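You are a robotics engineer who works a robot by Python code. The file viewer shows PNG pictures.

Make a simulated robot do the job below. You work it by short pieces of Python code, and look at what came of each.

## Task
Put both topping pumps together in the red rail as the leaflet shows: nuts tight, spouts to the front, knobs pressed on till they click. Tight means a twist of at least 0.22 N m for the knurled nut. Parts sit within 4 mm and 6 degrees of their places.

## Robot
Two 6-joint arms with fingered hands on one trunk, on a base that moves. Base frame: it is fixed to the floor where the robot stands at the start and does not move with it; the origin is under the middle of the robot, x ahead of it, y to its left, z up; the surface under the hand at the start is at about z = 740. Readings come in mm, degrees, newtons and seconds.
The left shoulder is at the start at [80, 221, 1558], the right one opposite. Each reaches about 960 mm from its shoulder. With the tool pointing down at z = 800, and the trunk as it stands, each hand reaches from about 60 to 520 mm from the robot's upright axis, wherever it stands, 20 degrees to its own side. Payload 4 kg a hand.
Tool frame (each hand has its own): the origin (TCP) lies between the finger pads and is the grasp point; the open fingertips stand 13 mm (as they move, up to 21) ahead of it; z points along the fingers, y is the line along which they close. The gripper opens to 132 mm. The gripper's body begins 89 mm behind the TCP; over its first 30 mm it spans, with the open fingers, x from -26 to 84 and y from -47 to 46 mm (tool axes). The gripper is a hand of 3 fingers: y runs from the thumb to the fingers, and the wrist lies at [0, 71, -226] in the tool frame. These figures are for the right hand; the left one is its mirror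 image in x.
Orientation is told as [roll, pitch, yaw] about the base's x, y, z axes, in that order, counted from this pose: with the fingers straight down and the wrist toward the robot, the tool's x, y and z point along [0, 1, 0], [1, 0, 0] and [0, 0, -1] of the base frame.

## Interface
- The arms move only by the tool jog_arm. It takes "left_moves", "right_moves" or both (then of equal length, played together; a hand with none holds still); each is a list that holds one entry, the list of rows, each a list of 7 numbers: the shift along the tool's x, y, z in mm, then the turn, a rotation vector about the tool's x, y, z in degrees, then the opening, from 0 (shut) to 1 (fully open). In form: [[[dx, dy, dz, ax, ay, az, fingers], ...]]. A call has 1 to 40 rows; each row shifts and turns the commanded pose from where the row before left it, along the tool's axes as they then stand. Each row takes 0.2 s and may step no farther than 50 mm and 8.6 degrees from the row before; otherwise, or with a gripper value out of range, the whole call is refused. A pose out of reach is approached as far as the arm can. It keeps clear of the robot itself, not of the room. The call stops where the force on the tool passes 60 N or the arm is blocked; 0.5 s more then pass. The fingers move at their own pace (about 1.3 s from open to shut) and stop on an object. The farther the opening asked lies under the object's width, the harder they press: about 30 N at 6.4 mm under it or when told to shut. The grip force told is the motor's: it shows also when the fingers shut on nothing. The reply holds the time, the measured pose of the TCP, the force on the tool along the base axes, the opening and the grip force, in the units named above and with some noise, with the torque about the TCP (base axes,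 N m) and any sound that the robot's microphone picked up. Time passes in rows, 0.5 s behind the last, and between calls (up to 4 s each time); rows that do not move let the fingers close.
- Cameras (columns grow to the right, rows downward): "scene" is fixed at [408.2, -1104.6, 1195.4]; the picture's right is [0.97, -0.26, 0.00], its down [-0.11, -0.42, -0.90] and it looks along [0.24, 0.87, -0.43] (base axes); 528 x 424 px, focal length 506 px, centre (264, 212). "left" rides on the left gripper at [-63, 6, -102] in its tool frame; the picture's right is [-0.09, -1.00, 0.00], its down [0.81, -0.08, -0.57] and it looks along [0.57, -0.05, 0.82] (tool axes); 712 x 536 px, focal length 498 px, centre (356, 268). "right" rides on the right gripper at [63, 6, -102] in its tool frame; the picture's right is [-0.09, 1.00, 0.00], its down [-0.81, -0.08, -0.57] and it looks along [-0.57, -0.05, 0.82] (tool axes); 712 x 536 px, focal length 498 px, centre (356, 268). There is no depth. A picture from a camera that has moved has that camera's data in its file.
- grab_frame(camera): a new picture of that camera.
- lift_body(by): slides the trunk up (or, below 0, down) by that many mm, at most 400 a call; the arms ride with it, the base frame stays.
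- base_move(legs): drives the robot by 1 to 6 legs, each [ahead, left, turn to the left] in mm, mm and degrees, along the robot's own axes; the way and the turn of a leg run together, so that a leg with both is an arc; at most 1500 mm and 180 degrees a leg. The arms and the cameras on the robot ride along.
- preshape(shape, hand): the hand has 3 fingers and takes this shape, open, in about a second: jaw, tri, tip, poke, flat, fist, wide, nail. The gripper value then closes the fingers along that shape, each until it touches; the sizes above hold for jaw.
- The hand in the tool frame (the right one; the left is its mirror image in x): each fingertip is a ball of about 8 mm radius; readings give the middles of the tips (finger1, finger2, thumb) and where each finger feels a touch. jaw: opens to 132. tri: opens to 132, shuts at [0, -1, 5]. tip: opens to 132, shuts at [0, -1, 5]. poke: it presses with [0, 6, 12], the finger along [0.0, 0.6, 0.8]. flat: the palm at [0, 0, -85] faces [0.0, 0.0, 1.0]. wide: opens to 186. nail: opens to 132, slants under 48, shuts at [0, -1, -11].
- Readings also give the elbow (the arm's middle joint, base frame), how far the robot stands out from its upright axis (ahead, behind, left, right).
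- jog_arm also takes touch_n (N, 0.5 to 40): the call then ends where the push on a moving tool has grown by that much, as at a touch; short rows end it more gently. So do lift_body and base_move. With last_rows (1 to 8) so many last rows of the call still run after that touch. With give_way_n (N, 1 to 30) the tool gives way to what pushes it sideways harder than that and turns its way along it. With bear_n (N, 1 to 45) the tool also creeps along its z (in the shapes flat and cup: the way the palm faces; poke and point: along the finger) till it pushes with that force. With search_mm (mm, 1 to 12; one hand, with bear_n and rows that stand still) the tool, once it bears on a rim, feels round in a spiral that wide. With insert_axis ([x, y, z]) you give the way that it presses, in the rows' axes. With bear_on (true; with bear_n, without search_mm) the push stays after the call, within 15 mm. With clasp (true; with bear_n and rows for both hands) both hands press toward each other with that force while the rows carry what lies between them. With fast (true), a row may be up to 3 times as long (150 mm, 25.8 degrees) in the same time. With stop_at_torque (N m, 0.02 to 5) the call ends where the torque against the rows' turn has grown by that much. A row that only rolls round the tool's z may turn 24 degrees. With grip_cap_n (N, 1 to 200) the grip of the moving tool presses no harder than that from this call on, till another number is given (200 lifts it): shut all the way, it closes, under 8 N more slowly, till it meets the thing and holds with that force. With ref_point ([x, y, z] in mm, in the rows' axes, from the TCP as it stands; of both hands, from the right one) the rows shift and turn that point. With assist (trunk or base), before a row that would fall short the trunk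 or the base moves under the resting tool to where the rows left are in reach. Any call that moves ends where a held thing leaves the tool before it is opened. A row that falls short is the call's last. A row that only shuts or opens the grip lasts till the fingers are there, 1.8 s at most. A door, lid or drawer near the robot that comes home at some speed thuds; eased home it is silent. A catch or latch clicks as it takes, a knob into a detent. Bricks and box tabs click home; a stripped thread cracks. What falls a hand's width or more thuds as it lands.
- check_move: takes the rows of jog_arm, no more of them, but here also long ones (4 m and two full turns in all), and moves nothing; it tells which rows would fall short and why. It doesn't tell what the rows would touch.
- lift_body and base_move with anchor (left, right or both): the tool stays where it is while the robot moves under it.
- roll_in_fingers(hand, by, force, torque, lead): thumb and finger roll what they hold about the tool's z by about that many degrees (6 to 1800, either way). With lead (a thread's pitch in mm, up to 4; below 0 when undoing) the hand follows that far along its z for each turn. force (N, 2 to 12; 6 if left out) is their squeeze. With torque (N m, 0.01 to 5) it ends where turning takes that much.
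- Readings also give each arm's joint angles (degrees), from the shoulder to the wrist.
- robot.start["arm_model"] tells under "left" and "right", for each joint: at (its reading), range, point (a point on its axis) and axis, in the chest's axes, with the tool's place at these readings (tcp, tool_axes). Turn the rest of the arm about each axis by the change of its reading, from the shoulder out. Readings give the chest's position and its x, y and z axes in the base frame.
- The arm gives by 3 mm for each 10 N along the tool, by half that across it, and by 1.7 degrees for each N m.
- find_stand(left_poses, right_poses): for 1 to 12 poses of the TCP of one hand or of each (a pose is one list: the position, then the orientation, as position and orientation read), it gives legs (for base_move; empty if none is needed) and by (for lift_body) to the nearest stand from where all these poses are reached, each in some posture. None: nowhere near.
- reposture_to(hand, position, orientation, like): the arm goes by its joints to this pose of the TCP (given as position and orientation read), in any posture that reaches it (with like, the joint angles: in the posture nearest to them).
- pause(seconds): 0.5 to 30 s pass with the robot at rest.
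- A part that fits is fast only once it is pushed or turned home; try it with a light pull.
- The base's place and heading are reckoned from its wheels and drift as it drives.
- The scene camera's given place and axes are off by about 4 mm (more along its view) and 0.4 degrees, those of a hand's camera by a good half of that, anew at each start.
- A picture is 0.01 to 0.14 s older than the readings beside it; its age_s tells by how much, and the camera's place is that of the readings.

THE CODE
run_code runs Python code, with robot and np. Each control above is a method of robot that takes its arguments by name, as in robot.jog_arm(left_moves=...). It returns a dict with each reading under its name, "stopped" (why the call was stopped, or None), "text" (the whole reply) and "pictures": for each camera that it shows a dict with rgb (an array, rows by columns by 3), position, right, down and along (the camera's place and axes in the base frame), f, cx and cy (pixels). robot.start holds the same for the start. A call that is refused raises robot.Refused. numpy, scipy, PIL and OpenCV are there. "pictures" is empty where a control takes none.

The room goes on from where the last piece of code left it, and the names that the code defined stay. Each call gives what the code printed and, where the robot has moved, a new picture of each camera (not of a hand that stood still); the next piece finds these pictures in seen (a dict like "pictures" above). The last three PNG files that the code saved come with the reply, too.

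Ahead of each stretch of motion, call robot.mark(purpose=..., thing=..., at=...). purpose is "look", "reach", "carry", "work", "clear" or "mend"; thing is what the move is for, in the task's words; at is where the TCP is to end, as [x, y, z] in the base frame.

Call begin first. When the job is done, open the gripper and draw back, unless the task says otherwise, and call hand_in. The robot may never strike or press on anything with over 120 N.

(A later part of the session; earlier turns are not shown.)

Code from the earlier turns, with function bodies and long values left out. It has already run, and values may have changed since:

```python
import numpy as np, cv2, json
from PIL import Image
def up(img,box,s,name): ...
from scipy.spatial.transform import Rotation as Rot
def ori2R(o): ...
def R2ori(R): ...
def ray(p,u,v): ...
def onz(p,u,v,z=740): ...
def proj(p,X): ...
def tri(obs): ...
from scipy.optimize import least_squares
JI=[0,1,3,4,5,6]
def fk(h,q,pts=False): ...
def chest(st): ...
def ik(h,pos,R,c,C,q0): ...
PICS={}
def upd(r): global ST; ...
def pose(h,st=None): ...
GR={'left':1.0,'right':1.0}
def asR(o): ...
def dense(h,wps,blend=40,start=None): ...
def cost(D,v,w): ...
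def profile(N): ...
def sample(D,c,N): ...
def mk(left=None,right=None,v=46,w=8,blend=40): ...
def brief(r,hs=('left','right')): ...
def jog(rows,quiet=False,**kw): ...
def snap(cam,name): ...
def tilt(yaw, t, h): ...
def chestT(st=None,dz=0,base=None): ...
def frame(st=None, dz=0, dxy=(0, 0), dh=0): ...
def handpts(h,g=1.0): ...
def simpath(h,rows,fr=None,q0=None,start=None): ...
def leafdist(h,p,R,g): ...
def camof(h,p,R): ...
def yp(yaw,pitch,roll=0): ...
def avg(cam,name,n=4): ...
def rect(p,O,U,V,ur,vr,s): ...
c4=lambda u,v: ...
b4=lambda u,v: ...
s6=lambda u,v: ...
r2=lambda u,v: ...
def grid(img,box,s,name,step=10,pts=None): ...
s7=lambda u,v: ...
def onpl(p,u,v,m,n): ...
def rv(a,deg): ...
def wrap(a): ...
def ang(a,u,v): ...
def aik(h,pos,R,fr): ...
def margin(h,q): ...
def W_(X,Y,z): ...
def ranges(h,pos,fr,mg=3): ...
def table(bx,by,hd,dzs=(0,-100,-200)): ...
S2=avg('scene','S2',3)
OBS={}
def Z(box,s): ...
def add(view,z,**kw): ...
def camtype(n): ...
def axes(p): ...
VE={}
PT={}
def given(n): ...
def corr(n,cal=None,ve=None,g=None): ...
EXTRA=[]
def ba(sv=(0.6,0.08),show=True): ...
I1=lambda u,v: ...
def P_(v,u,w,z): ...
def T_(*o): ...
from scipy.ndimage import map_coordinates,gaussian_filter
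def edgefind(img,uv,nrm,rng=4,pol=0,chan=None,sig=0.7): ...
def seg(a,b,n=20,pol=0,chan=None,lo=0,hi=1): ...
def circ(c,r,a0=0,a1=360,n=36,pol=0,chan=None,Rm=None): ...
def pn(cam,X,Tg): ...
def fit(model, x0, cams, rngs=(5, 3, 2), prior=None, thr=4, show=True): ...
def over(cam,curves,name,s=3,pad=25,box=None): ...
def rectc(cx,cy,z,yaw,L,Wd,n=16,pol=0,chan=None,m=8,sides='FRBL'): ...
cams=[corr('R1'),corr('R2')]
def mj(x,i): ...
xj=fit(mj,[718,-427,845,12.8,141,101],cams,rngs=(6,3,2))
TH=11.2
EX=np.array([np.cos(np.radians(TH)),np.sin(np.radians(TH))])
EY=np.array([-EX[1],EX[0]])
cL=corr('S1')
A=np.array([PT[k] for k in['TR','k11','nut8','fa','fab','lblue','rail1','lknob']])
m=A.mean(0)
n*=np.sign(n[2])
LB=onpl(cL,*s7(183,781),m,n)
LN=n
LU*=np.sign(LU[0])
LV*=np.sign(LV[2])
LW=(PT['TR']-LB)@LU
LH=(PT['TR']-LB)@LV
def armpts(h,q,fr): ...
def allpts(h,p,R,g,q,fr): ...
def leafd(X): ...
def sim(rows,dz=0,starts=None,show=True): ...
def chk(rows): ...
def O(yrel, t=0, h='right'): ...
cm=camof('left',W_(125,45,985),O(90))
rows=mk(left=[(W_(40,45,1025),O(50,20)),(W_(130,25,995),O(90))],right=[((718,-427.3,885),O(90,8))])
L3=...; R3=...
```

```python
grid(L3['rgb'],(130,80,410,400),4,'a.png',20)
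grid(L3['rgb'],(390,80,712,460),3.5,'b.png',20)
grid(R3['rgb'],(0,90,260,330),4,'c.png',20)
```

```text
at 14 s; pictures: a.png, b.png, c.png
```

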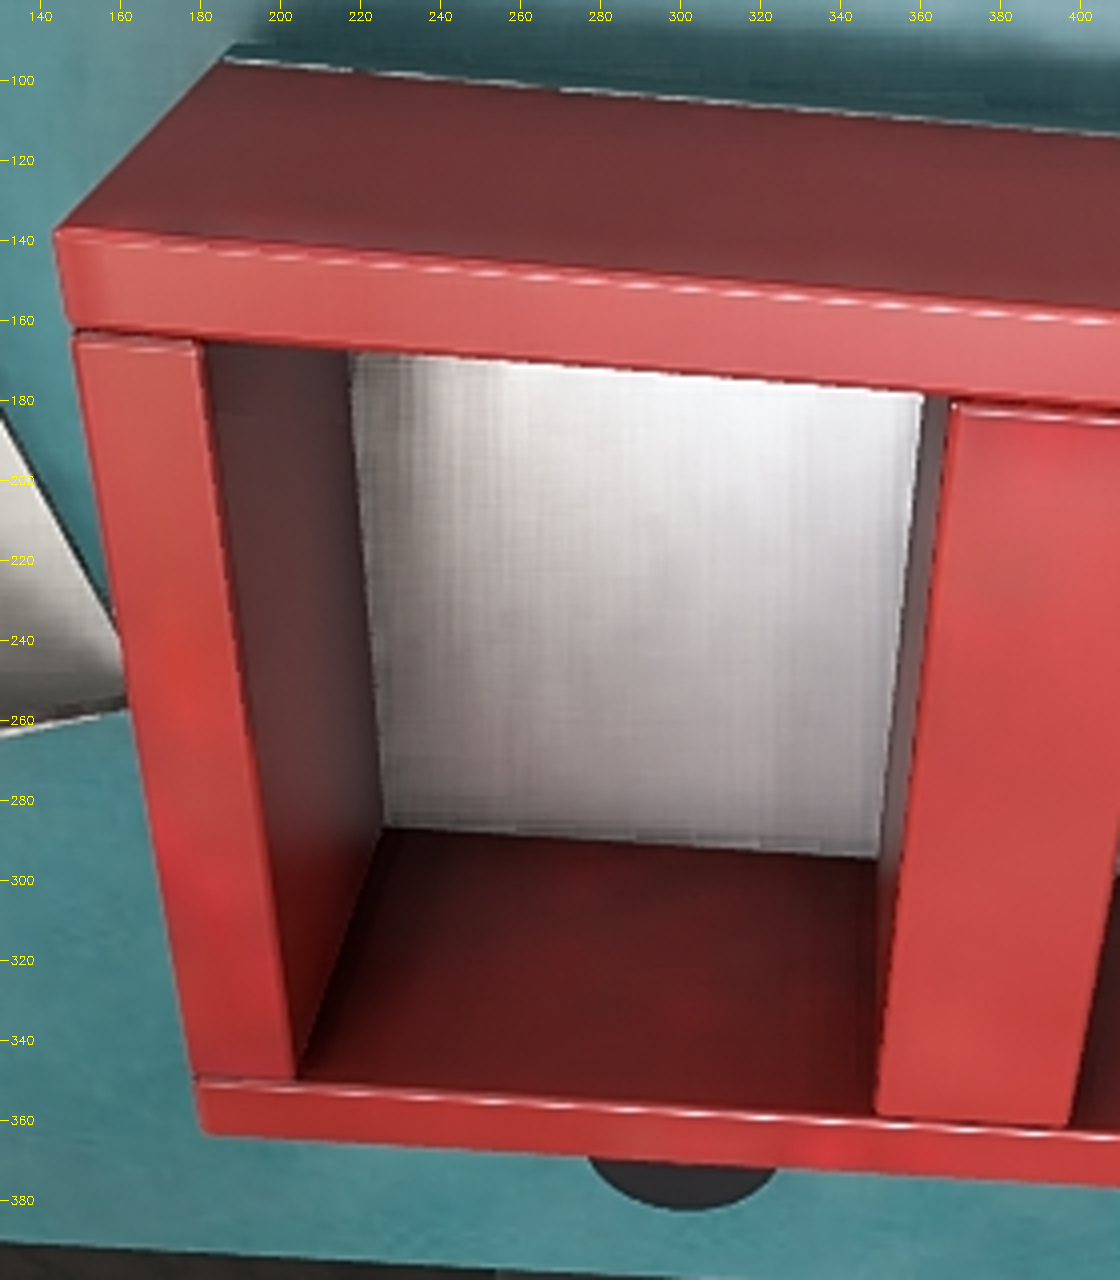

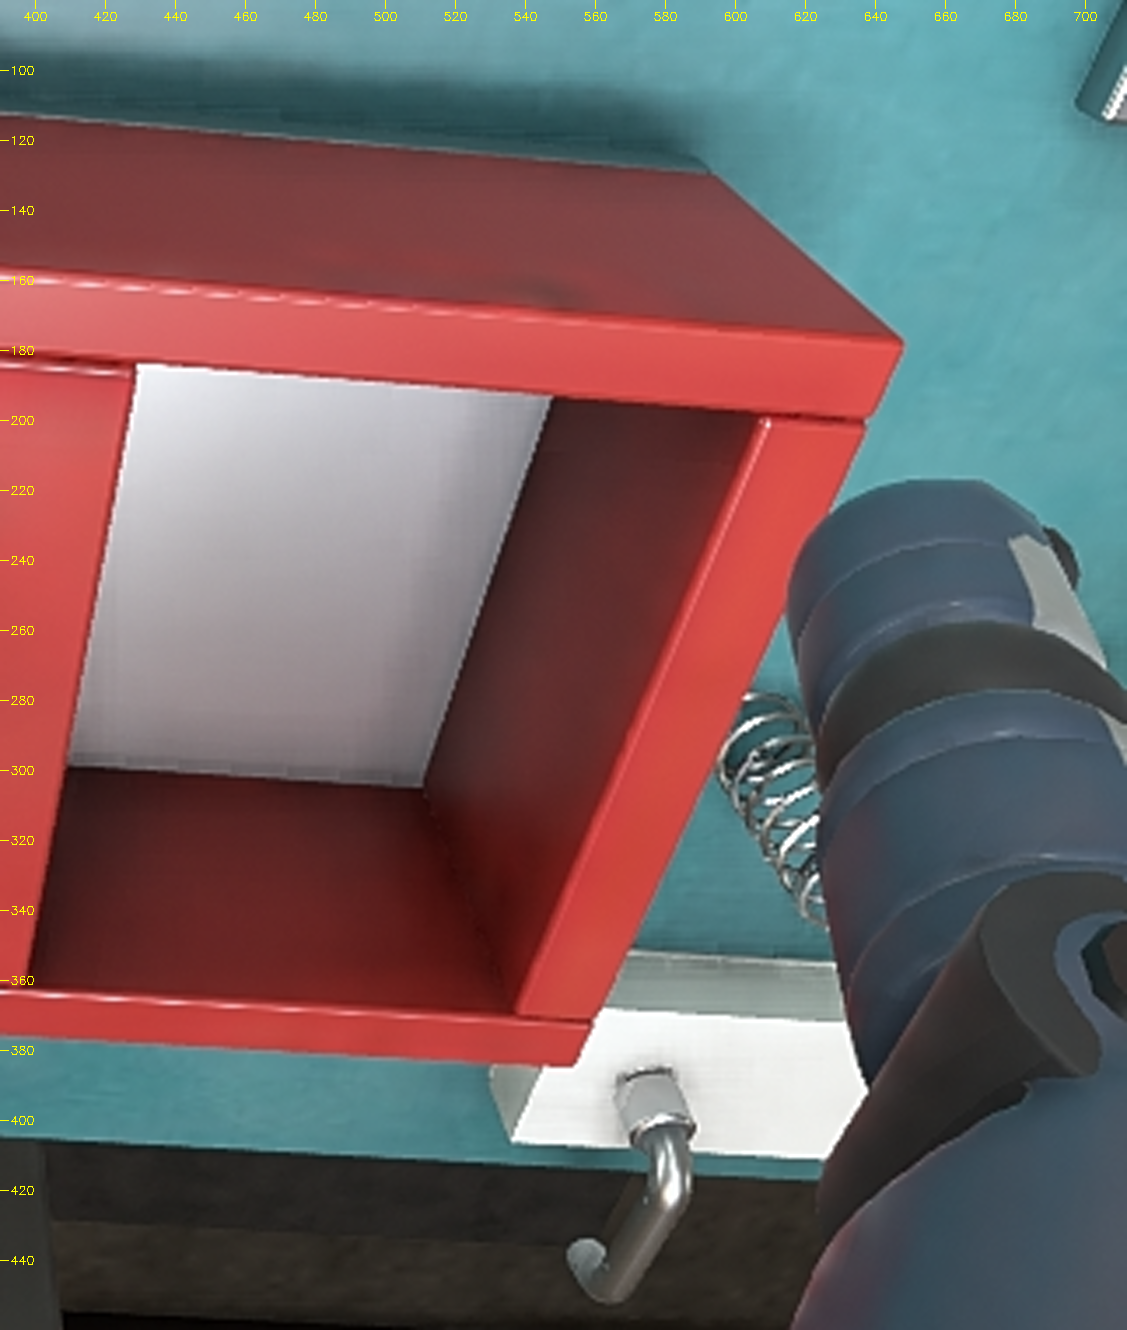

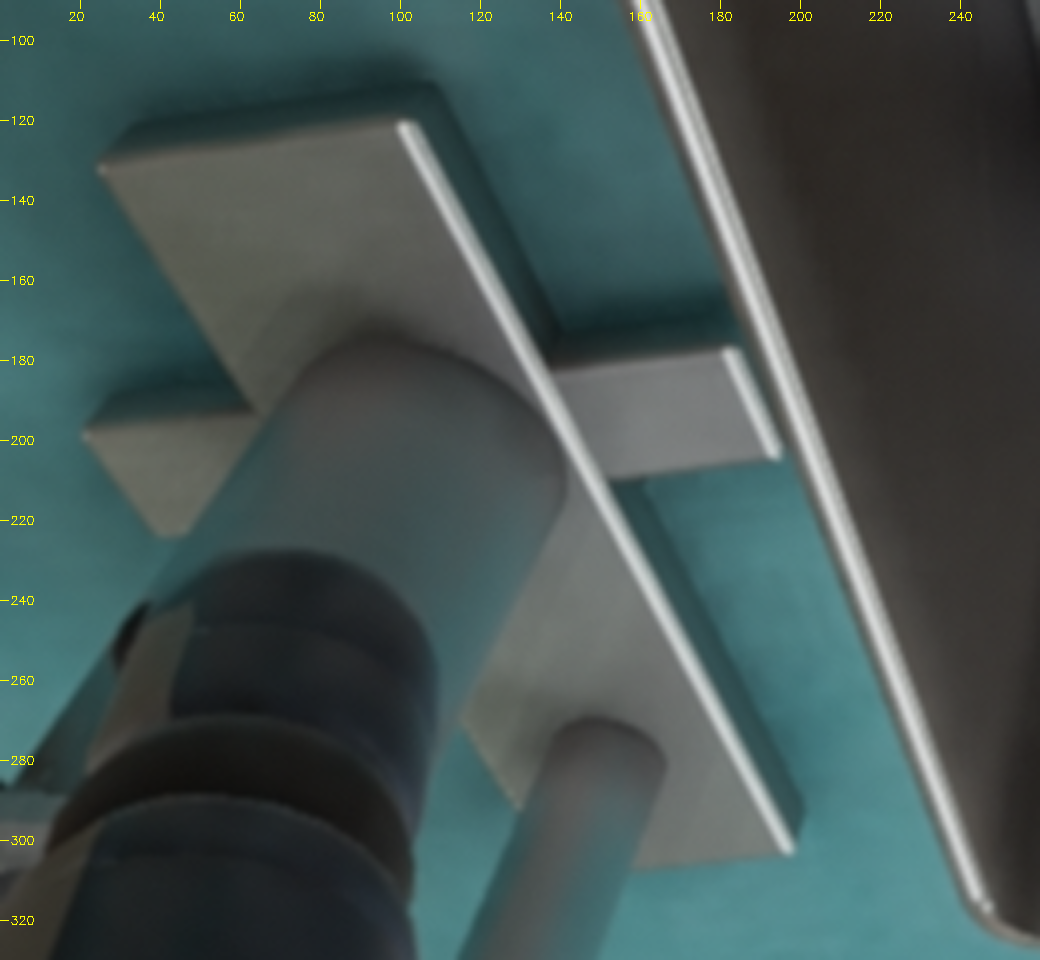

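```python
add('L3',Z((130,80),4),rBL=(54,228),rFL=(202,1134),lBL=(204,339),lFL=(298,1078),lFR=(875,1115),lBR=(948,396))
add('L3',Z((390,80),3.5),rBR=(905,341),rFR=(575,1066),pBL=(136,363),pBR=(759,413),pFR=(514,1015),pFL=(31,986),f2b=(1104,119),blkFL=(512,1141))
add('R1',r2,f2b=(1168,428))
add('S1',s6,rFL=(232,347),rFR=(445,596),rBR=(950,508),rBL=(645,287),lFL=(277,355),lBL=(632,304),lFR=(358,436),lBR=(735,377),pFL=(388,466),pBL=(770,408),pFR=(478,561),pBR=(892,497),blkFL=(166,901))
add('R3',Z((0,90),4),ft1=(414,120),ft2=(97,168),tab2=(736,347),tab2b=(783,458),ft3b=(795,852),tab1n=(80,434),tab1=(161,537))
RT=['rBL','rFL','rBR','rFR','lBL','lFL','lFR','lBR','pBL','pBR','pFR','pFL']
def samez(keys,s=0.3): return lambda D:(lambda z:(z-z.mean())/s)(np.array([D[k][2] for k in keys]))
EXTRA[:]=[samez(RT),samez(['ft1','ft2','ft3b','f2a','f2b','f2c'],.5),samez(['lid1','lid2','lid3','lid4','big','small'],.5),samez(['cylR','cyl2']),samez(['tubR','tub2'])]
for USE in('tcp','cam'):
    VE.clear();N_=ba()
for k in RT+['ft1','f2b','cylR','cyl2','tubR','tub2','blkFL','tcorner']: print(k,PT[k],end='; ')
RED=(1,-.5,-.5)
def mrail(x,i):
    cx,cy,yaw,L,Wd,sp,LL,WW=x;z=ZR;e=rv([0,0,1],yaw)[:,1]
    return rectc(cx,cy,z,yaw,LL,WW,m=25,sides='FRL',chan=RED,pol=-1)+rectc(cx+e[0]*sp/2,cy+e[1]*sp/2,z,yaw,L,Wd,pol=1,chan=RED)+rectc(cx-e[0]*sp/2,cy-e[1]*sp/2,z,yaw,L,Wd,pol=1,chan=RED)
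ZR=np.mean([PT[k][2] for k in RT]);c=np.mean([PT[k] for k in RT],0)
xr=fit(mrail,[c[0],c[1],11,148,108,141,178,285],[corr('L3')],rngs=(6,3,2));print(ZR)
over(corr('L3'),mrail(xr,0),'a.png',2.5)
cams=[corr('R1'),corr('R2'),corr('R3')];xj=fit(mj,xj,cams)
print(fit(lambda x,i:mj(np.r_[x[:4],xj[4:]],1),xj[:4],cams[2:]))
```

```text
cost 43.7 {'scene': array([ 0.38, -1.24,  2.96, -0.26, -0.11,  0.06]), 'left': array([-0.54, -0.1 , -1.22, -0.06, -0.2 ,  0.  ]), 'right': array([-0.4 , -1.88, -3.21,  0.02,  0.11,  0.11]), 'drift': array([0.7 , 1.33, 0.12])}
L1 8 rms 0.13 worst nut8 [-0.26  0.3 ] [-0.13 -0.04 -0.21  0.01  0.04 -0.01]
L2 4 rms 0.2 worst nut8 [ 0.35 -0.27] [ 0.06  0.04  0.36 -0.01 -0.08  0.03]
L3 14 rms 0.13 worst rFR [-0.06  0.33] [ 0.05 -0.01 -0.12 -0.02 -0.01 -0.04]
R0 1 rms 0.02 worst lid2 [ 0.03 -0.01] [ 0.09  0.05  0.03  0.   -0.01  0.  ]
R1 26 rms 0.27 worst f2a [0.97 0.48] [ 0.05  0.    0.17  0.02  0.05 -0.02]
R2 16 rms 0.22 worst f2a [-0.59 -0.41] [ 0.55 -0.28 -0.26 -0.03 -0.08  0.04]
R3 7 rms 0.19 worst ft3b [0.09 0.3 ] [-0.68  0.2   0.02  0.02  0.02 -0.02]
S1 39 rms 0.34 worst rBL [0.92 0.26] 
cost 42.2 {'scene': array([ 1.54, -0.65,  1.36, -0.27, -0.13,  0.02]), 'left': array([-1.1 , -0.33, -0.94, -0.05, -0.22,  0.01]), 'right': array([-0.67, -1.17, -1.83,  0.  ,  0.16,  0.01]), 'drift': array([0.53, 3.26, 0.07])}
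L1 8 rms 0.1 worst nut8 [-0.19  0.21] [-0.02 -0.07 -0.15 -0.01  0.01 -0.  ]
L2 4 rms 0.17 worst nut8 [ 0.27 -0.19] [-0.05  0.09  0.35 -0.   -0.06  0.03]
L3 14 rms 0.13 worst rFR [-0.06  0.34] [ 0.09  0.02 -0.17 -0.02 -0.01 -0.05]
R0 1 rms 0.01 worst lid2 [ 0.01 -0.01] [ 0.04  0.03  0.01  0.   -0.    0.  ]
R1 26 rms 0.27 worst f2a [1.03 0.46] [-0.01  0.09  0.39  0.05  0.03 -0.02]
R2 16 rms 0.22 worst f2a [-0.61 -0.41] [ 0.31 -0.03 -0.64 -0.02 -0.04  0.04]
R3 7 rms 0.17 worst tab1n [ 0.12 -0.29] [-0.4  -0.13  0.2  -0.01  0.01 -0.02]
S1 39 rms 0.34 worst rBL [0.86 0.26] 
rBL [594.1 119.6 833. ]; rFL [420.9  85.  833.1]; rBR [ 650.9 -162.5  832.9]; rFR [ 477.6 -198.1  832.8]; lBL [583.4  98.3 833. ]; lFL [440.   69.3 832.9]; lFR [460.9 -35.6 833. ]; lBR [604.6  -6.  833. ]; pBL [611.7 -41.6 832.9]; pBR [ 632.6 -146.7  832.9]; pFR [ 489.2 -176.6  833.2]; pFL [468.5 -72.6 833.1]; ft1 [ 765.2 -546.1  749.1]; f2b [ 681.8 -233.7  749.5]; cylR [ 814.9 -554.3  865.3]; cyl2 [ 769.4 -236.3  865.3]; tubR [ 873.1 -539.9  874.6]; tub2 [ 711.4 -248.3  874.6]; blkFL [ 382.  -255.4  765.4]; tcorner [1024.  -622.4  739.6]; fit [534.87 -39.04  11.42 149.72 107.16 143.68 175.67 288.77] n 169 med 0.15
832.9852371327082
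fit [ 719.2  -427.1   847.22   11.28  142.34  102.58] n 259 med 0.34
fit [ 717.3  -426.62  848.87   11.29] n 81 med 0.21
[ 717.3 -426.6  848.9   11.3]
at 14 s; pictures: a.png
```

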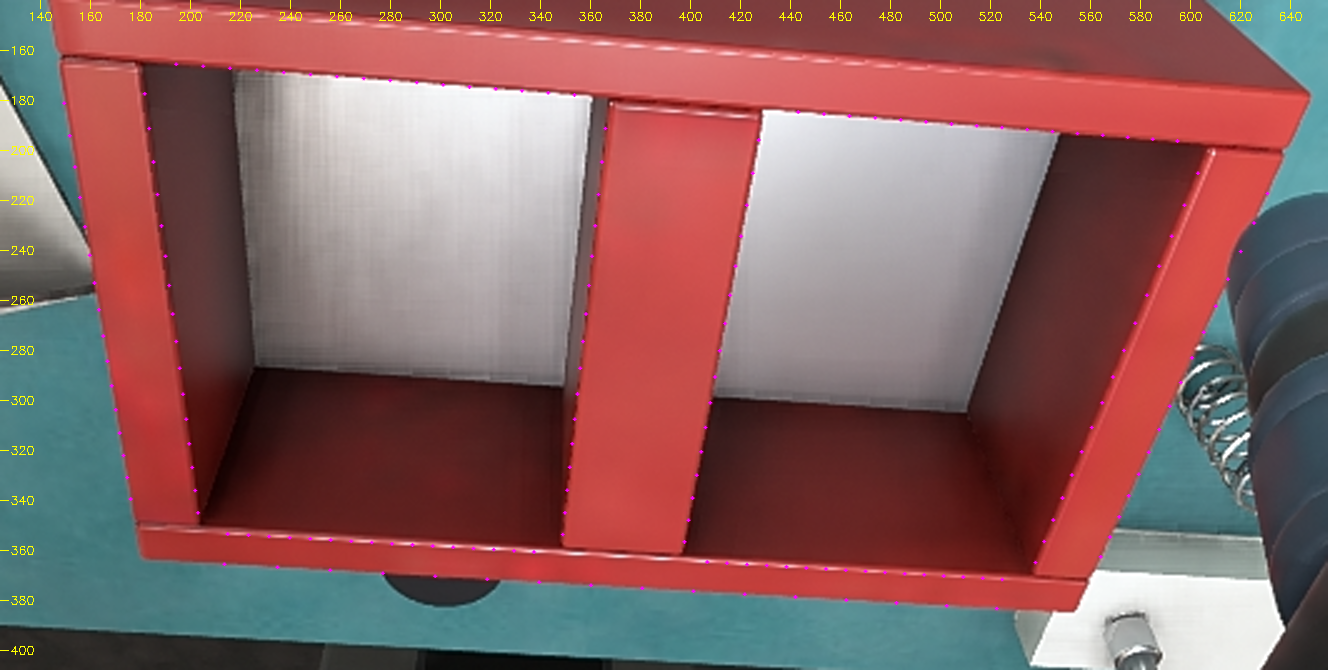

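```python
RC=np.array([536.0,-38.9]);TH=11.4;EX=np.array([np.cos(np.radians(TH)),np.sin(np.radians(TH))]);EY=np.array([-EX[1],EX[0]]);SP=71.85
for k,(u,v),top in (('lFL',Z((130,80),4)(386,827),'lFL'),('lFR',Z((130,80),4)(877,857),'lFR'),('pFR',Z((390,80),3.5)(423,788),'pFR')):
    print('floor',onpl(corr('L3'),u,v,PT[top],np.r_[EX,0]))
def go(left=None,right=None,v=46,w=8,blend=40,check=True,quiet=False,**kw):
    rows=mk(left,right,v,w,blend)
    if check:
        r=robot.check_move(**{h+'_moves':[x[:40]] for h,x in rows.items()})
        if not r['text'].startswith('every'): print(r['text']);raise RuntimeError('not in reach')
    return jog(rows,quiet=quiet,**kw)
def grip(h,g,n=1,quiet=False,**kw):
    r=jog({h:[[0,0,0,0,0,0,g]]*n},quiet=quiet,**kw)
    if not quiet: print('  tips',r[h+'_fingertips'])
    return r
robot.mark(purpose='reach',thing='right jar',at=[717,-427,847])
r=go(right=[((717.3,-427.0,847.5),O(89.9,8),0.9)],v=20);print(r['right_fingertips'])
```

```text
floor [440.   69.2 756.3]
floor [460.8 -35.1 755.3]
floor [ 489.2 -176.7  755.5]
t 14.6 stopped: None
  right [718.0, -425.7, 847.2] [-8.0, 0.1, 101.2] F [-0.4, 0.5, 0.6] T [0.02, -0.01, 0.0] w 119.2 gf 0.0 q [13.6, 8.5, 0.0, 68.1, -41.0, -60.8, -90.0]
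  > right_touch: [-, -, [0.1, -51.5, 0.2]]
  > right joints allow a turn about the tool's z of: [290.0, -50.0]
[[12.6, 62.4, 7.2], [-11.7, 61.3, 6.7], [0.2, -60.9, 6.9]]
at 15 s; pictures: scene, right
```

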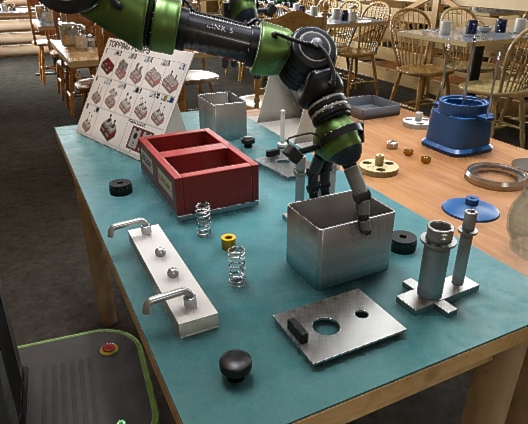

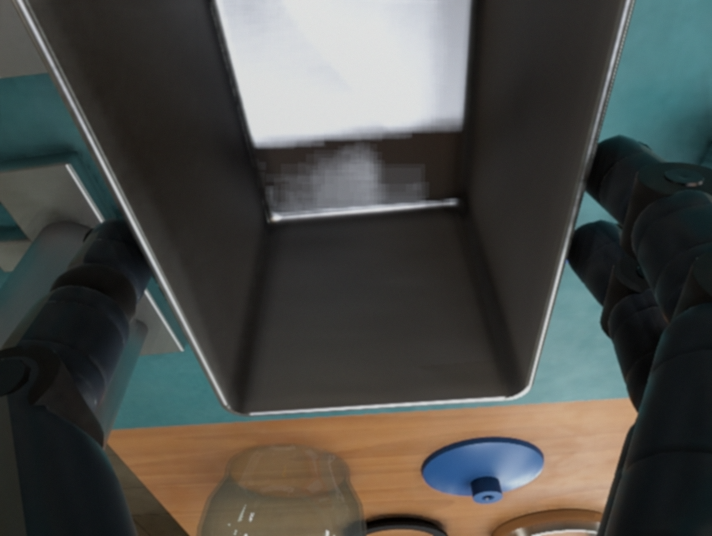

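```python
R4=avg('right','R4',2)
print(fit(lambda x,i:mj(np.r_[x[:4],xj[4:]],1),xj[:4],[corr('R4')],rngs=(8,4,2)))
r=grip('right',0.6);print(r['right_touch'] if 'right_touch' in r else '')
robot.mark(purpose='carry',thing='right jar',at=list(W_(0,-SP,862)))
p,R=pose('right')
r=go(right=[(p+[0,0,55],None)],v=25)
print(r['right_fingertips'])
R5=avg('right','R5',2)
print(fit(lambda x,i:mj(np.r_[x[:4],xj[4:]],1),xj[:4]+[0,0,55,0],[corr('R5')],rngs=(8,4,2)))
```

```text
fit [ 719.31 -426.16  847.15   11.52] n 75 med 0.39
[ 719.3 -426.2  847.1   11.5]
t 16.3 stopped: None
  right [717.0, -426.3, 845.9] [-7.9, -0.2, 101.2] F [0.5, -0.7, 0.5] T [0.03, -0.02, 0.02] w 103.7 gf 29.8 q [13.9, 8.5, 0.0, 68.0, -40.6, -60.8, -90.3]
  > right_touch: [[12.1, 53.3, 6.5], [-12.3, 54.4, 5.9], [0.4, -50.3, 5.1]]
  > right joints allow a turn about the tool's z of: [290.0, -50.0]
  tips [[12.0, 59.3, 5.7], [-12.5, 59.2, 5.6], [-0.2, -55.2, 5.0]]
[[12.1, 53.3, 6.5], [-12.3, 54.4, 5.9], [0.4, -50.3, 5.1]]
t 17.4 stopped: None
  right [717.0, -427.5, 902.1] [-7.9, 0.0, 101.3] F [0.7, 0.7, -3.7] T [0.02, 0.0, 0.0] w 103.7 gf 30.5 q [13.6, 5.9, 0.0, 80.9, -37.8, -68.8, -97.3]
  > right_touch: [[11.8, 53.2, 6.1], [-12.5, 54.5, 6.1], [-0.1, -50.1, 4.9]]
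  > right joints allow a turn about the tool's z of: [290.0, -50.0]
[[12.0, 59.3, 5.7], [-12.5, 59.2, 5.6], [-0.2, -55.2, 5.0]]
fit [ 723.72 -426.03  900.69   11.43] n 54 med 0.65
[ 723.7 -426.   900.7   11.4]
at 17 s; pictures: scene, right
```

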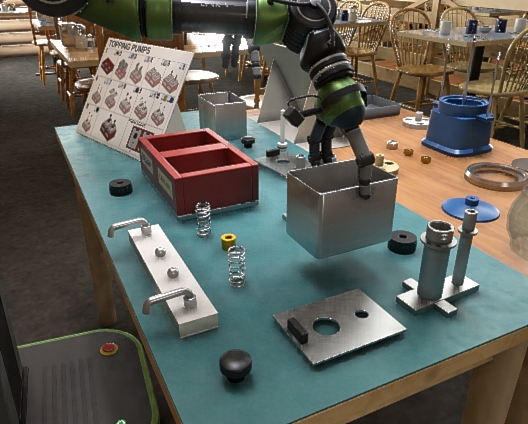

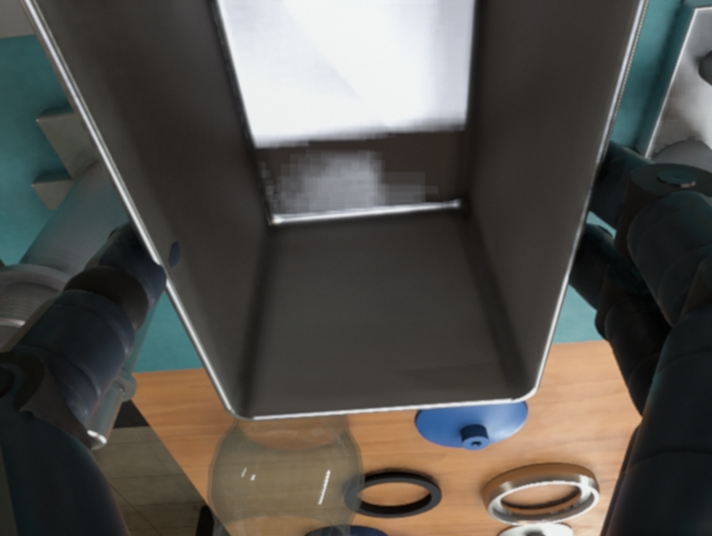

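```python
JL,JW,JH=142.3,102.6,107.0
def xf(curves,t,Rm): return [(t+X@Rm.T,T@Rm.T,p,c) for X,T,p,c in curves]
def R6(x): return Rot.from_euler('xyz',x[3:6],degrees=True).as_matrix()
def mj6(x,i=0,sides='RBL'):
    return xf(rectc(0,0,0,0,JL,JW,n=30,pol=-1,m=12,sides=sides)+rectc(0,0,0,0,JL-3.6,JW-3.6,n=30,pol=1,m=12,sides=sides),x[:3],R6(x))
def twin(names,box,s,out):
    Image.fromarray(np.concatenate([grid(PICS[n]['rgb'],box,s,None,20) for n in names],0)).save(out)
x4=fit(mj6,[719.3,-426.2,847.1,0,0,11.4],[corr('R4')],rngs=(6,4,2),prior=[3,3,1,.3,.3,1])
x5=fit(mj6,[719.3,-425.2,902.1,0,0,11.4],[corr('R5')],rngs=(12,6,3,2),prior=[3,3,1,1,1,1])
over(corr('R5'),mj6(x5),'a.png',2)
twin(['R4','R5'],(230,110,500,240),5,'b.png')
print(given('R4')[0],given('R5')[0],PICS['R4']['st']['right_position'],PICS['R5']['st']['right_position'])
```

```text
fit [ 718.34 -425.85  847.86   -0.03    0.14   11.38] n 164 med 0.31
fit [ 716.59 -424.91  904.27   -0.24   -0.38   11.39] n 161 med 0.36
[ 641.2 -435.3  938.6] [ 639.2 -436.3  994.6] [718.0, -425.7, 847.2] [717.0, -427.5, 902.1]
at 17 s; pictures: a.png, b.png
```

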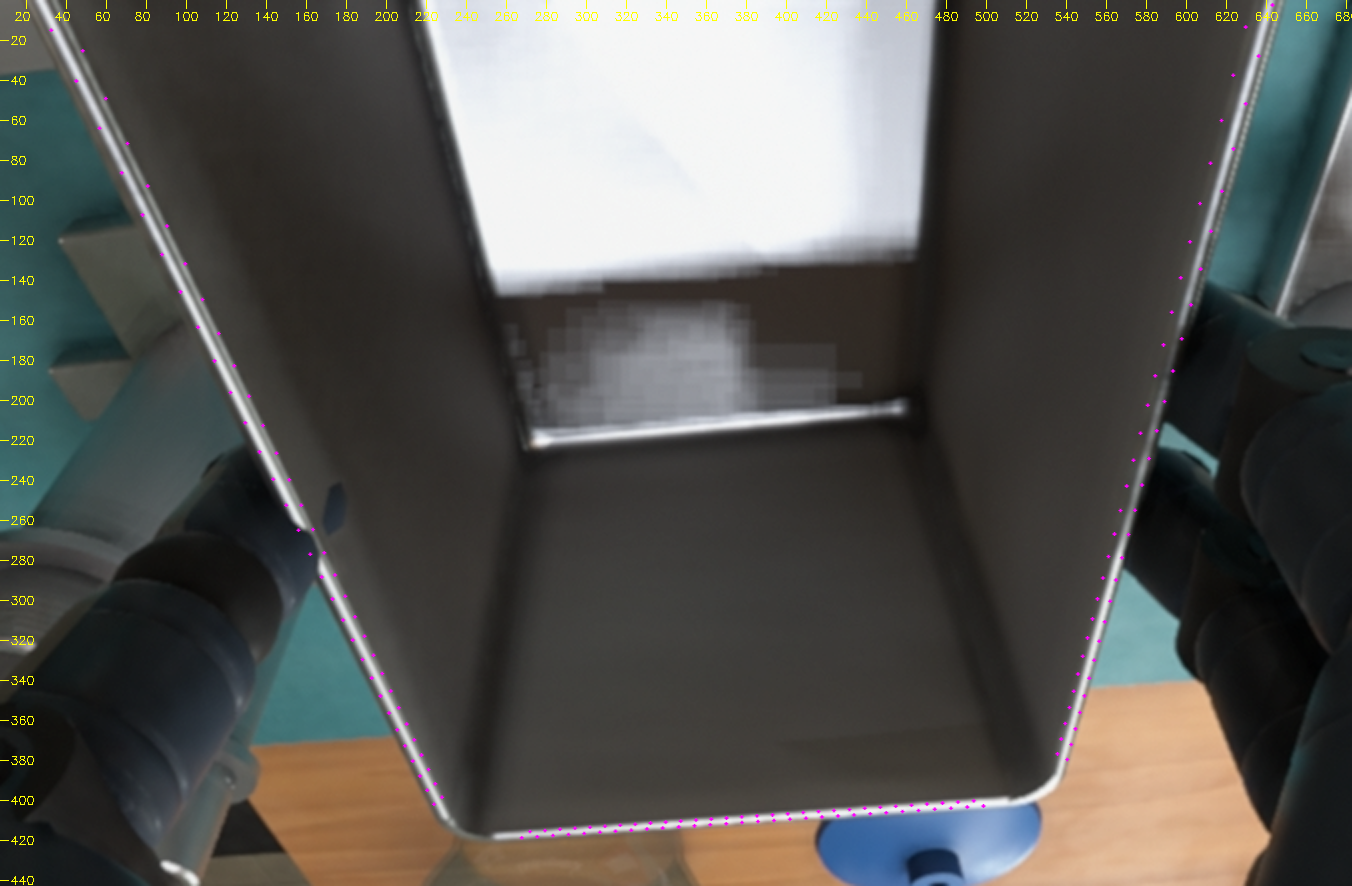

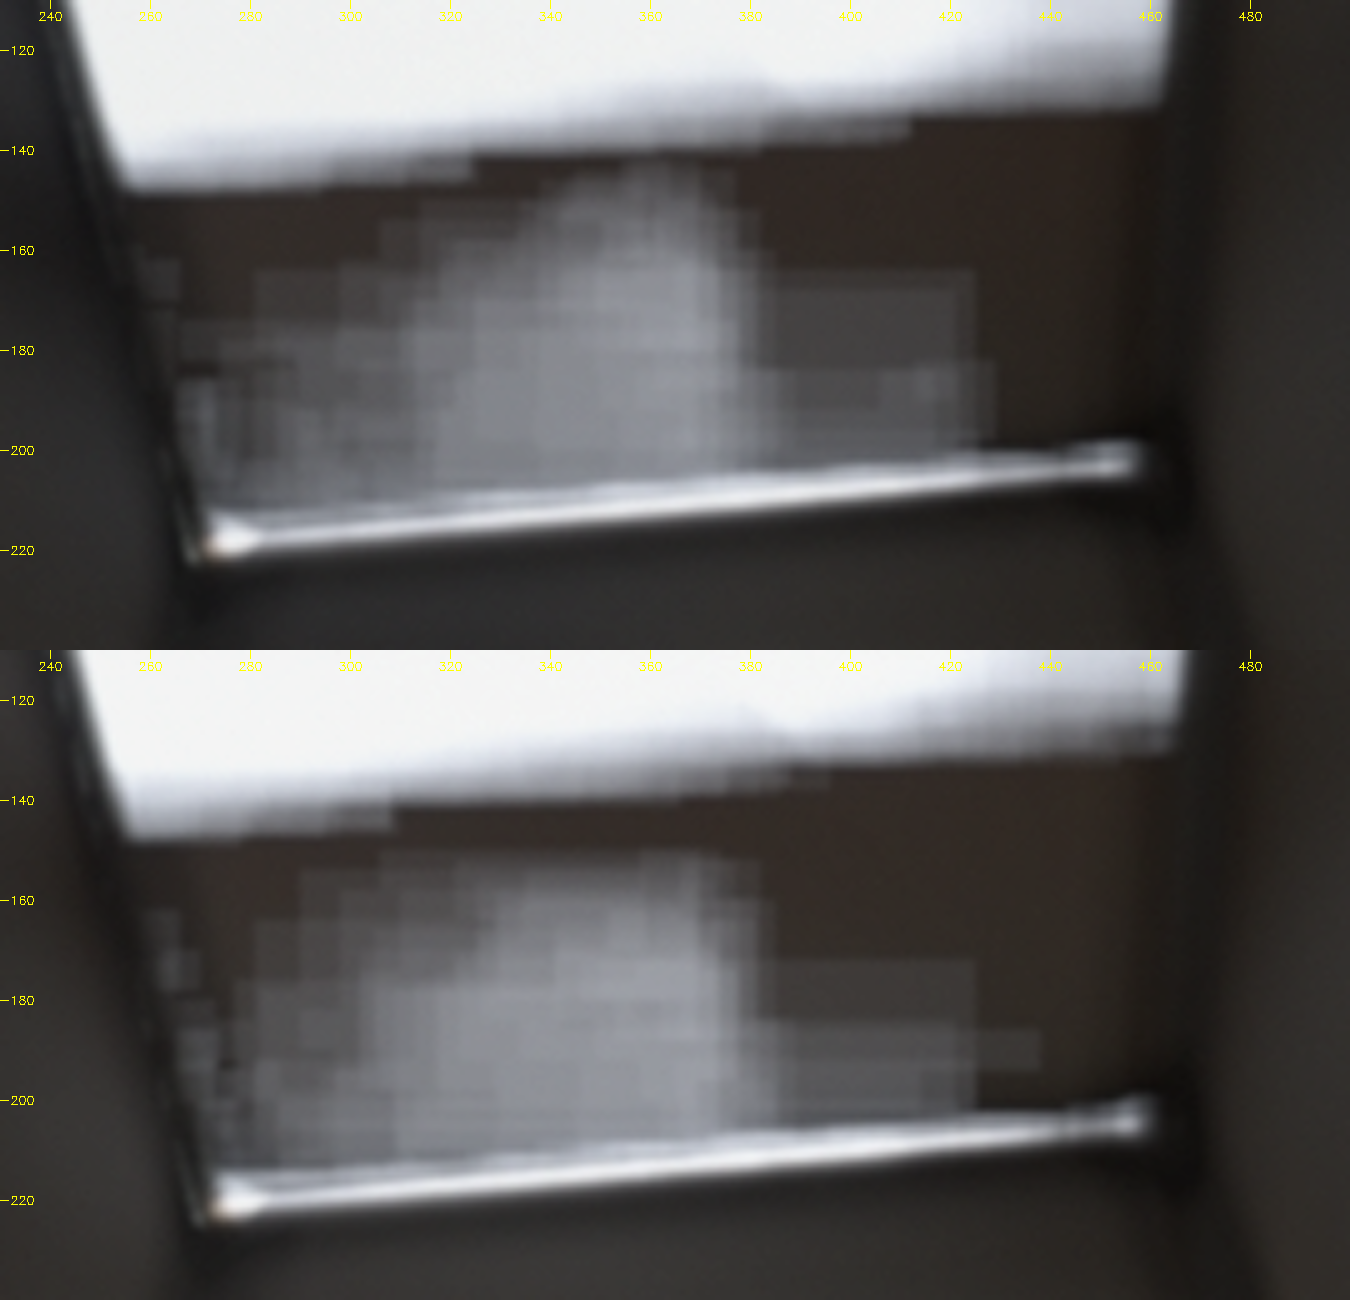

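```python
def tcp_from_cam(n_or_p,h=None):
    p=PICS[n_or_p] if isinstance(n_or_p,str) else n_or_p;h=h or camtype(n_or_p);s=1 if h=='right' else -1
    a=np.array([-.571*s,-.0523,.819]);r=np.array([-.0915,.9958*s,0]);r[1]=.9958*s;M=axes(dict(right=r,along=a,down=np.cross(a,r)))
    R=axes(p)@M.T;return np.array(p['position'])-R@np.array([63*s,6,-102]),R
with np.printoptions(precision=2):
  for n in ['R0','R1','R2','R3','R4','R5','L0','L1','L2','L3']:
    h=camtype(n);st=PICS[n].get('st',robot.start);t,R=tcp_from_cam(n);t2,R2_=pose(h,st);c,C=frame(st);T,A=fk(h,st[h+'_joint angles'])
    print(n,t2,'cam-read',t-t2,np.degrees(Rot.from_matrix(R@R2_.T).as_rotvec()),'fk-read',c+C@T-t2,'fk-cam',c+C@T-t)
for USE in('tcp','cam'):
    VE.clear();ba(show=False);VE.clear()
    for n,x0 in(('R1',0),('R2',0),('R3',0),('R4',0)):
        print(USE,n,end=' ');fit(lambda x,i:mj6(np.r_[x[:3],0,0,x[3]],sides='FRBL' if n=='R1' else 'RBL'),[718.5,-426.4,847.6,11.4],[corr(n)],rngs=(8,4,2))
```

```text
R0 [ 444.7 -639.3  926.9] cam-read [ 1.2  -1.08  1.12] [ 0.   -0.08  0.1 ] fk-read [0.54 0.29 0.37] fk-cam [-0.66  1.38 -0.75]
R1 [ 556.1 -435.  1012.7] cam-read [-0.41 -2.16  0.18] [-0.02 -0.01 -0.03] fk-read [-0.35 -0.12  0.81] fk-cam [0.06 2.04 0.64]
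R2 [ 737.7 -471.9 1012.3] cam-read [-0.3  -1.1   1.12] [ 0.03 -0.06 -0.05] fk-read [-1.9   0.15  1.2 ] fk-cam [-1.61  1.26  0.08]
R3 [ 718.9 -427.6  887.2] cam-read [-1.46 -0.02 -0.37] [ 0.02 -0.19 -0.06] fk-read [ 0.46  1.54 -0.87] fk-cam [ 1.92  1.56 -0.5 ]
R4 [ 718.  -425.7  847.2] cam-read [-0.33 -0.84 -0.71] [-0.03 -0.09 -0.02] fk-read [1.15 0.14 0.05] fk-cam [1.47 0.98 0.76]
R5 [ 717.  -427.5  902.1] cam-read [-1.37  0.36  0.39] [ 0.15 -0.18 -0.13] fk-read [0.76 2.57 0.03] fk-cam [ 2.13  2.21 -0.36]
L0 [560.  393.8 930.4] cam-read [-0.55  0.    1.76] [0.07 0.07 0.18] fk-read [-0.66  0.54 -0.11] fk-cam [-0.11  0.54 -1.87]
L1 [ 323.1  172.5 1029.2] cam-read [-1.68 -1.35 -0.54] [-0.   -0.   -0.07] fk-read [ 0.03 -0.01  0.07] fk-cam [1.71 1.34 0.62]
L2 [ 442.1  107.5 1028.9] cam-read [-0.82 -0.6  -0.61] [ 0.01 -0.09  0.05] fk-read [-1.89  0.73 -0.35] fk-cam [-1.06  1.33  0.26]
L3 [660.   16.  997.1] cam-read [ 0.74 -0.65 -0.25] [-0.06  0.1   0.16] fk-read [ 0.9   1.94 -1.06] fk-cam [ 0.16  2.59 -0.81]
tcp R1 fit [ 718.17 -426.74  848.4    11.36] n 217 med 0.34
tcp R2 fit [ 716.89 -426.59  847.95   11.4 ] n 140 med 0.22
tcp R3 fit [ 717.33 -426.46  849.48   11.31] n 157 med 0.25
tcp R4 fit [ 717.99 -425.31  848.3    11.41] n 153 med 0.31
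cam R1 fit [ 718.72 -427.49  848.04   11.39] n 217 med 0.34
cam R2 fit [ 718.25 -427.56  848.42   11.47] n 140 med 0.22
cam R3 fit [ 717.78 -426.44  848.66   11.32] n 156 med 0.22
cam R4 fit [ 717.98 -425.92  847.92   11.43] n 150 med 0.3
at 17 s; pictures: none, as the robot has not moved
```

```python
def MNT(h):
    s=1 if h=='right' else -1;a=np.array([-.571*s,-.0523,.819]);r=np.array([-.0915,.9958*s,0]);return np.array([63.*s,6,-102]),axes(dict(right=r,along=a,down=np.cross(a,r)))
def hand_at(n):
    h=camtype(n);t,R=tcp_from_cam(n);t2,R2_=pose(h,PICS[n].get('st',robot.start));w=.4
    return t*(1-w)+t2*w,Rot.from_matrix([R,R2_]).mean([1-w,w]).as_matrix()
def given(n):
    p=PICS[n];h=camtype(n)
    if h=='scene': return np.array(p['position'],float),axes(p)
    t,R=hand_at(n);o,M=MNT(h);return t+R@o,R@M
VE.clear();N_=ba()
c=np.mean([PT[k] for k in RT],0);print('rail',c,np.mean([PT[k] for k in['pBL','pBR','pFL','pFR']],0),np.mean([PT[k] for k in['lBL','lBR','lFL','lFR']],0))
RC=c[:2];ZR=c[2]
x5=fit(mj6,x5,[corr('R5')],rngs=(6,3,2),prior=[3,3,1,.5,.5,1])
t,R=hand_at('R5');JIN=(R.T@(x5[:3]-t),R.T@R6(x5));print(JIN[0])
def hand_for(inh,pos,Rm): 
    R=Rm@inh[1].T;return np.array(pos,float)-R@inh[0],R
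print(hand_for(JIN,W_(0,-SP,946),rv([0,0,1],TH))[0],R2ori(hand_for(JIN,W_(0,-SP,946),rv([0,0,1],TH))[1]))
grid(S2['rgb'],(185,80,310,185),9,'a.png')
def RF(p): return np.r_[(p[:2]-RC)@EX,(p[:2]-RC)@EY,p[2]]
print('plL',PT['plLtop'],RF(PT['plLtop']),'TR',RF(PT['TR']))
```

```text
cost 42.3 {'scene': array([ 1.07, -0.88,  2.  , -0.27, -0.12,  0.04]), 'left': array([-0.88, -0.24, -1.06, -0.06, -0.21,  0.01]), 'right': array([-0.57, -1.45, -2.38,  0.01,  0.14,  0.05]), 'drift': array([0.6 , 2.49, 0.09])}
L1 8 rms 0.11 worst nut8 [-0.22  0.25] [-0.06 -0.06 -0.17 -0.    0.02 -0.  ]
L2 4 rms 0.18 worst nut8 [ 0.31 -0.22] [-0.01  0.07  0.36 -0.01 -0.07  0.03]
L3 14 rms 0.13 worst rFR [-0.06  0.34] [ 0.07  0.01 -0.15 -0.02 -0.01 -0.04]
R0 1 rms 0.01 worst lid2 [ 0.02 -0.01] [ 0.06  0.04  0.02  0.   -0.01  0.  ]
R1 26 rms 0.27 worst f2a [1.   0.47] [ 0.01  0.05  0.3   0.04  0.04 -0.02]
R2 16 rms 0.22 worst f2a [-0.6  -0.41] [ 0.41 -0.13 -0.49 -0.03 -0.06  0.04]
R3 7 rms 0.18 worst tab1n [ 0.12 -0.29] [-0.51  0.    0.13  0.01  0.02 -0.02]
S1 39 rms 0.34 worst rBL [0.88 0.26] 
rail [536.1 -38.8 833.2] [ 550.3 -109.2  833.3] [522.1  31.7 833.2]
fit [ 716.52 -425.05  904.31   -0.27   -0.29   11.4 ] n 161 med 0.36
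[-1.   2.1 -1.8]
[ 549.9 -111.4  944. ] [ -7.7  -0.3 101.2]
plL [804.7 177.6 850.1] [306.1 158.9 850.1] TR [  89.4  225.1 1003.4]
at 17 s; pictures: a.png
```

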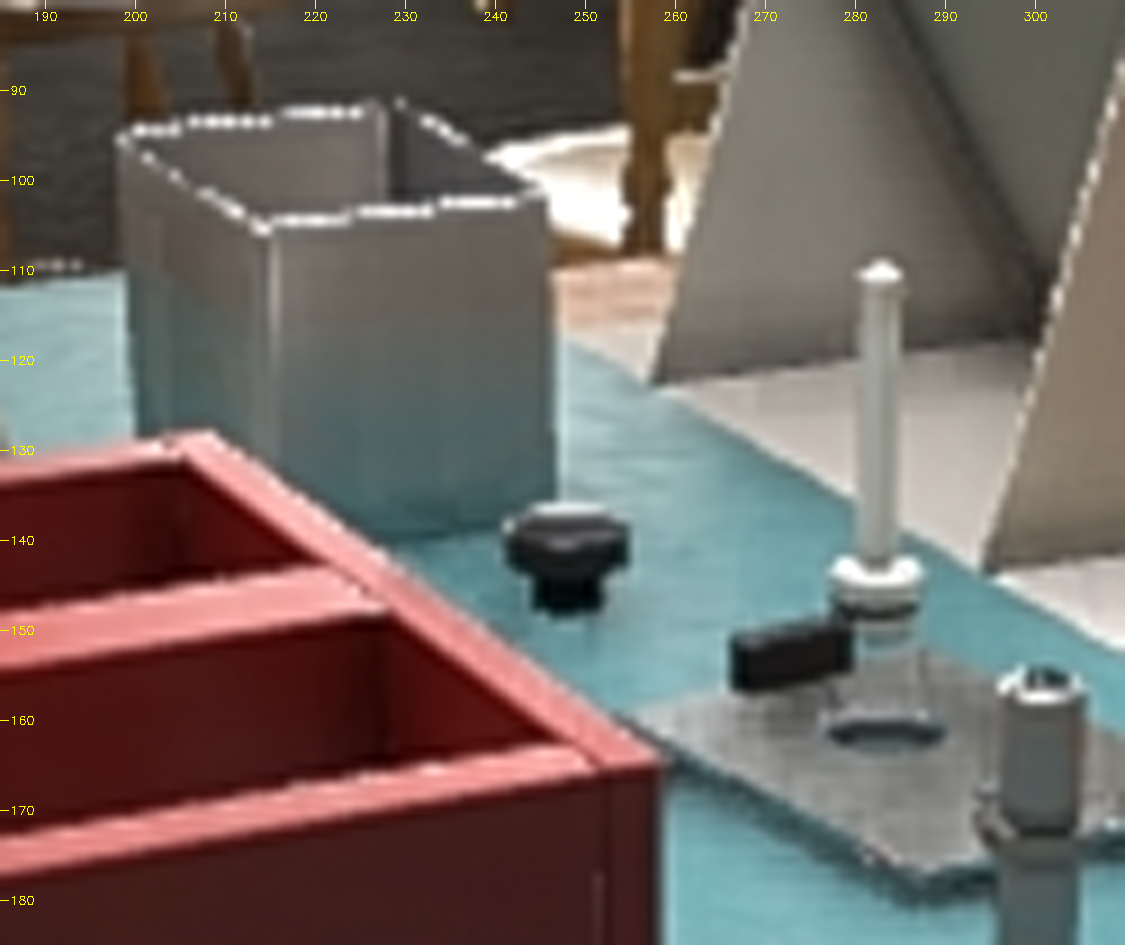

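```python
s9=Z((185,80),9)
J=np.array([P_('S1',*s9(*p),847) for p in[(118,138),(264,230),(551,194),(392,103)]]);print([RF(j) for j in J]);JLc=J.mean(0);print(JLc,RF(JLc))
print('knobL',RF(P_('S1',*s9(567,515),769)),'lid',[RF(P_('S1',*s9(*p),749)) for p in[(620,718),(920,872),(884,730)]])
tp,tR=hand_for(JIN,W_(0,-SP,946),rv([0,0,1],TH))
wr=[((680,-428,940),None),(W_(10,-350,950),tR),(W_(0,-150,950),tR),(tp,tR)]
wl=[(W_(205,200,1005),O(130)),(np.r_[JLc[:2]+EY*25,935],O(180))]
rows=mk(left=wl,right=wr,v=40,blend=[60,90,60])
o=sim(rows);chk(rows)
print([RF(x[0]).round().tolist() for x in o['right']])
print('tube2',RF(PT['tub2']),'cyl2',RF(PT['cyl2']))
```

```text
[array([167.3, 436.9, 847. ]), array([165.2, 298.2, 847. ]), array([264. , 300.4, 847. ]), array([269.7, 444.3, 847. ])]
[675.2 366.7 847. ] [216.5 370.  847. ]
knobL [229.8 217.2 769. ] lid [array([189.5,  94.7, 749. ]), array([209.3, -46.9, 749. ]), array([252.1,  52.1, 749. ])]
left margin [27, 28, 30, 32, 34, 37, 40, 39, 35, 32, 28, 23, 20, 18] jump 5 leaflet 43 end q [ 26.  12.  79.  17. -53. 153.]
right margin [44, 42, 39, 36, 33, 30, 26, 22, 18, 14, 10, 7, 5, 5] jump 7 leaflet 231 end q [ -40.   -4.   99.  -39. -110.  -60.]
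arm-arm 189
14 rows: every row is in reach
left fingertips at the last pose, as now bent (base frame): [[594.0, 389.0, 929.0], [599.0, 366.0, 929.0], [743.0, 407.0, 930.0]]
right fingertips at the last pose, as now bent (base frame): [[528.0, -55.0, 937.0], [551.0, -50.0, 940.0], [562.0, -166.0, 938.0]]
[[90.0, -415.0, 913.0], [72.0, -410.0, 930.0], [48.0, -391.0, 942.0], [27.0, -366.0, 947.0], [16.0, -335.0, 949.0], [9.0, -303.0, 950.0], [6.0, -270.0, 950.0], [4.0, -237.0, 950.0], [3.0, -204.0, 950.0], [1.0, -171.0, 950.0], [0.0, -138.0, 949.0], [-0.0, -105.0, 946.0], [-1.0, -84.0, 945.0], [-1.0, -74.0, 944.0]]
tube2 [ 130.1 -239.9  874.8] cyl2 [ 189.3 -239.7  865.5]
at 17 s; pictures: scene
```

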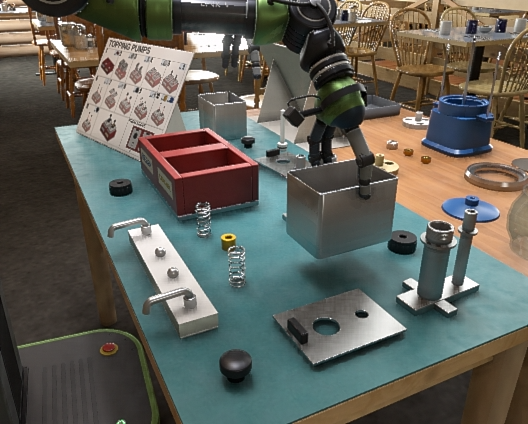

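```python
r=jog(rows)
L4=avg('left','L4',3);R6_=avg('right','R6',2);S3=avg('scene','S3',4)
t,R=hand_at('R6');print('target',tp,R2ori(tR),'is',t,R2ori(R))
x6=fit(mj6,np.r_[t+R@JIN[0],Rot.from_matrix(R@JIN[1]).as_euler('xyz',degrees=True)],[corr('R6')],rngs=(6,3,2),prior=[3,3,1,.5,.5,1]);print(RF(x6[:3]),RF(x6[:3]+R6(x6)@[0,0,-JH]))
pk=lambda s,z:rectc(*W_(0,s*SP,z),TH,146.5,107,m=0.01,n=8)
grid(S3['rgb'],(130,100,280,230),8,'a.png',10,np.concatenate([proj(corr('S1'),c[0]) for c in pk(-1,ZR)+xf(rectc(0,0,-JH,0,JL,JW,n=5,m=6),x6[:3],R6(x6))]))
```

```text
t 21.4 stopped: None
  left [669.9, 392.8, 933.5] [-0.2, -0.1, -168.8] F [0.1, 0.6, 0.0] T [0.03, 0.0, 0.03] w 132.1 gf 0.0 q [26.4, 12.0, 0.0, 78.7, 17.0, -53.1, 153.1]
  right [551.2, -109.3, 943.1] [-7.8, -0.5, 101.1] F [0.3, -0.5, -3.8] T [0.01, -0.01, -0.02] w 103.6 gf 30.2 q [-40.2, -3.9, 0.0, 98.7, -38.5, -109.4, -60.2]
  > right_touch: [[12.2, 53.7, 6.4], [-12.3, 54.0, 5.4], [-0.3, -50.0, 4.6]]
  > left joints allow a turn about the tool's z of: [130.0, -10.0]
  > right joints allow a turn about the tool's z of: [10.0, -110.0]
target [ 549.9 -111.4  944. ] [ -7.7  -0.3 101.2] is [ 550.4 -110.6  943.4] [ -7.9  -0.6 101.1]
fit [ 550.5  -108.48  945.21    0.2    -0.28   11.26] n 156 med 0.41
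[  0.4 -71.2 945.2] [  0.9 -70.8 838.2]
at 21 s; pictures: scene, right, left, a.png
```

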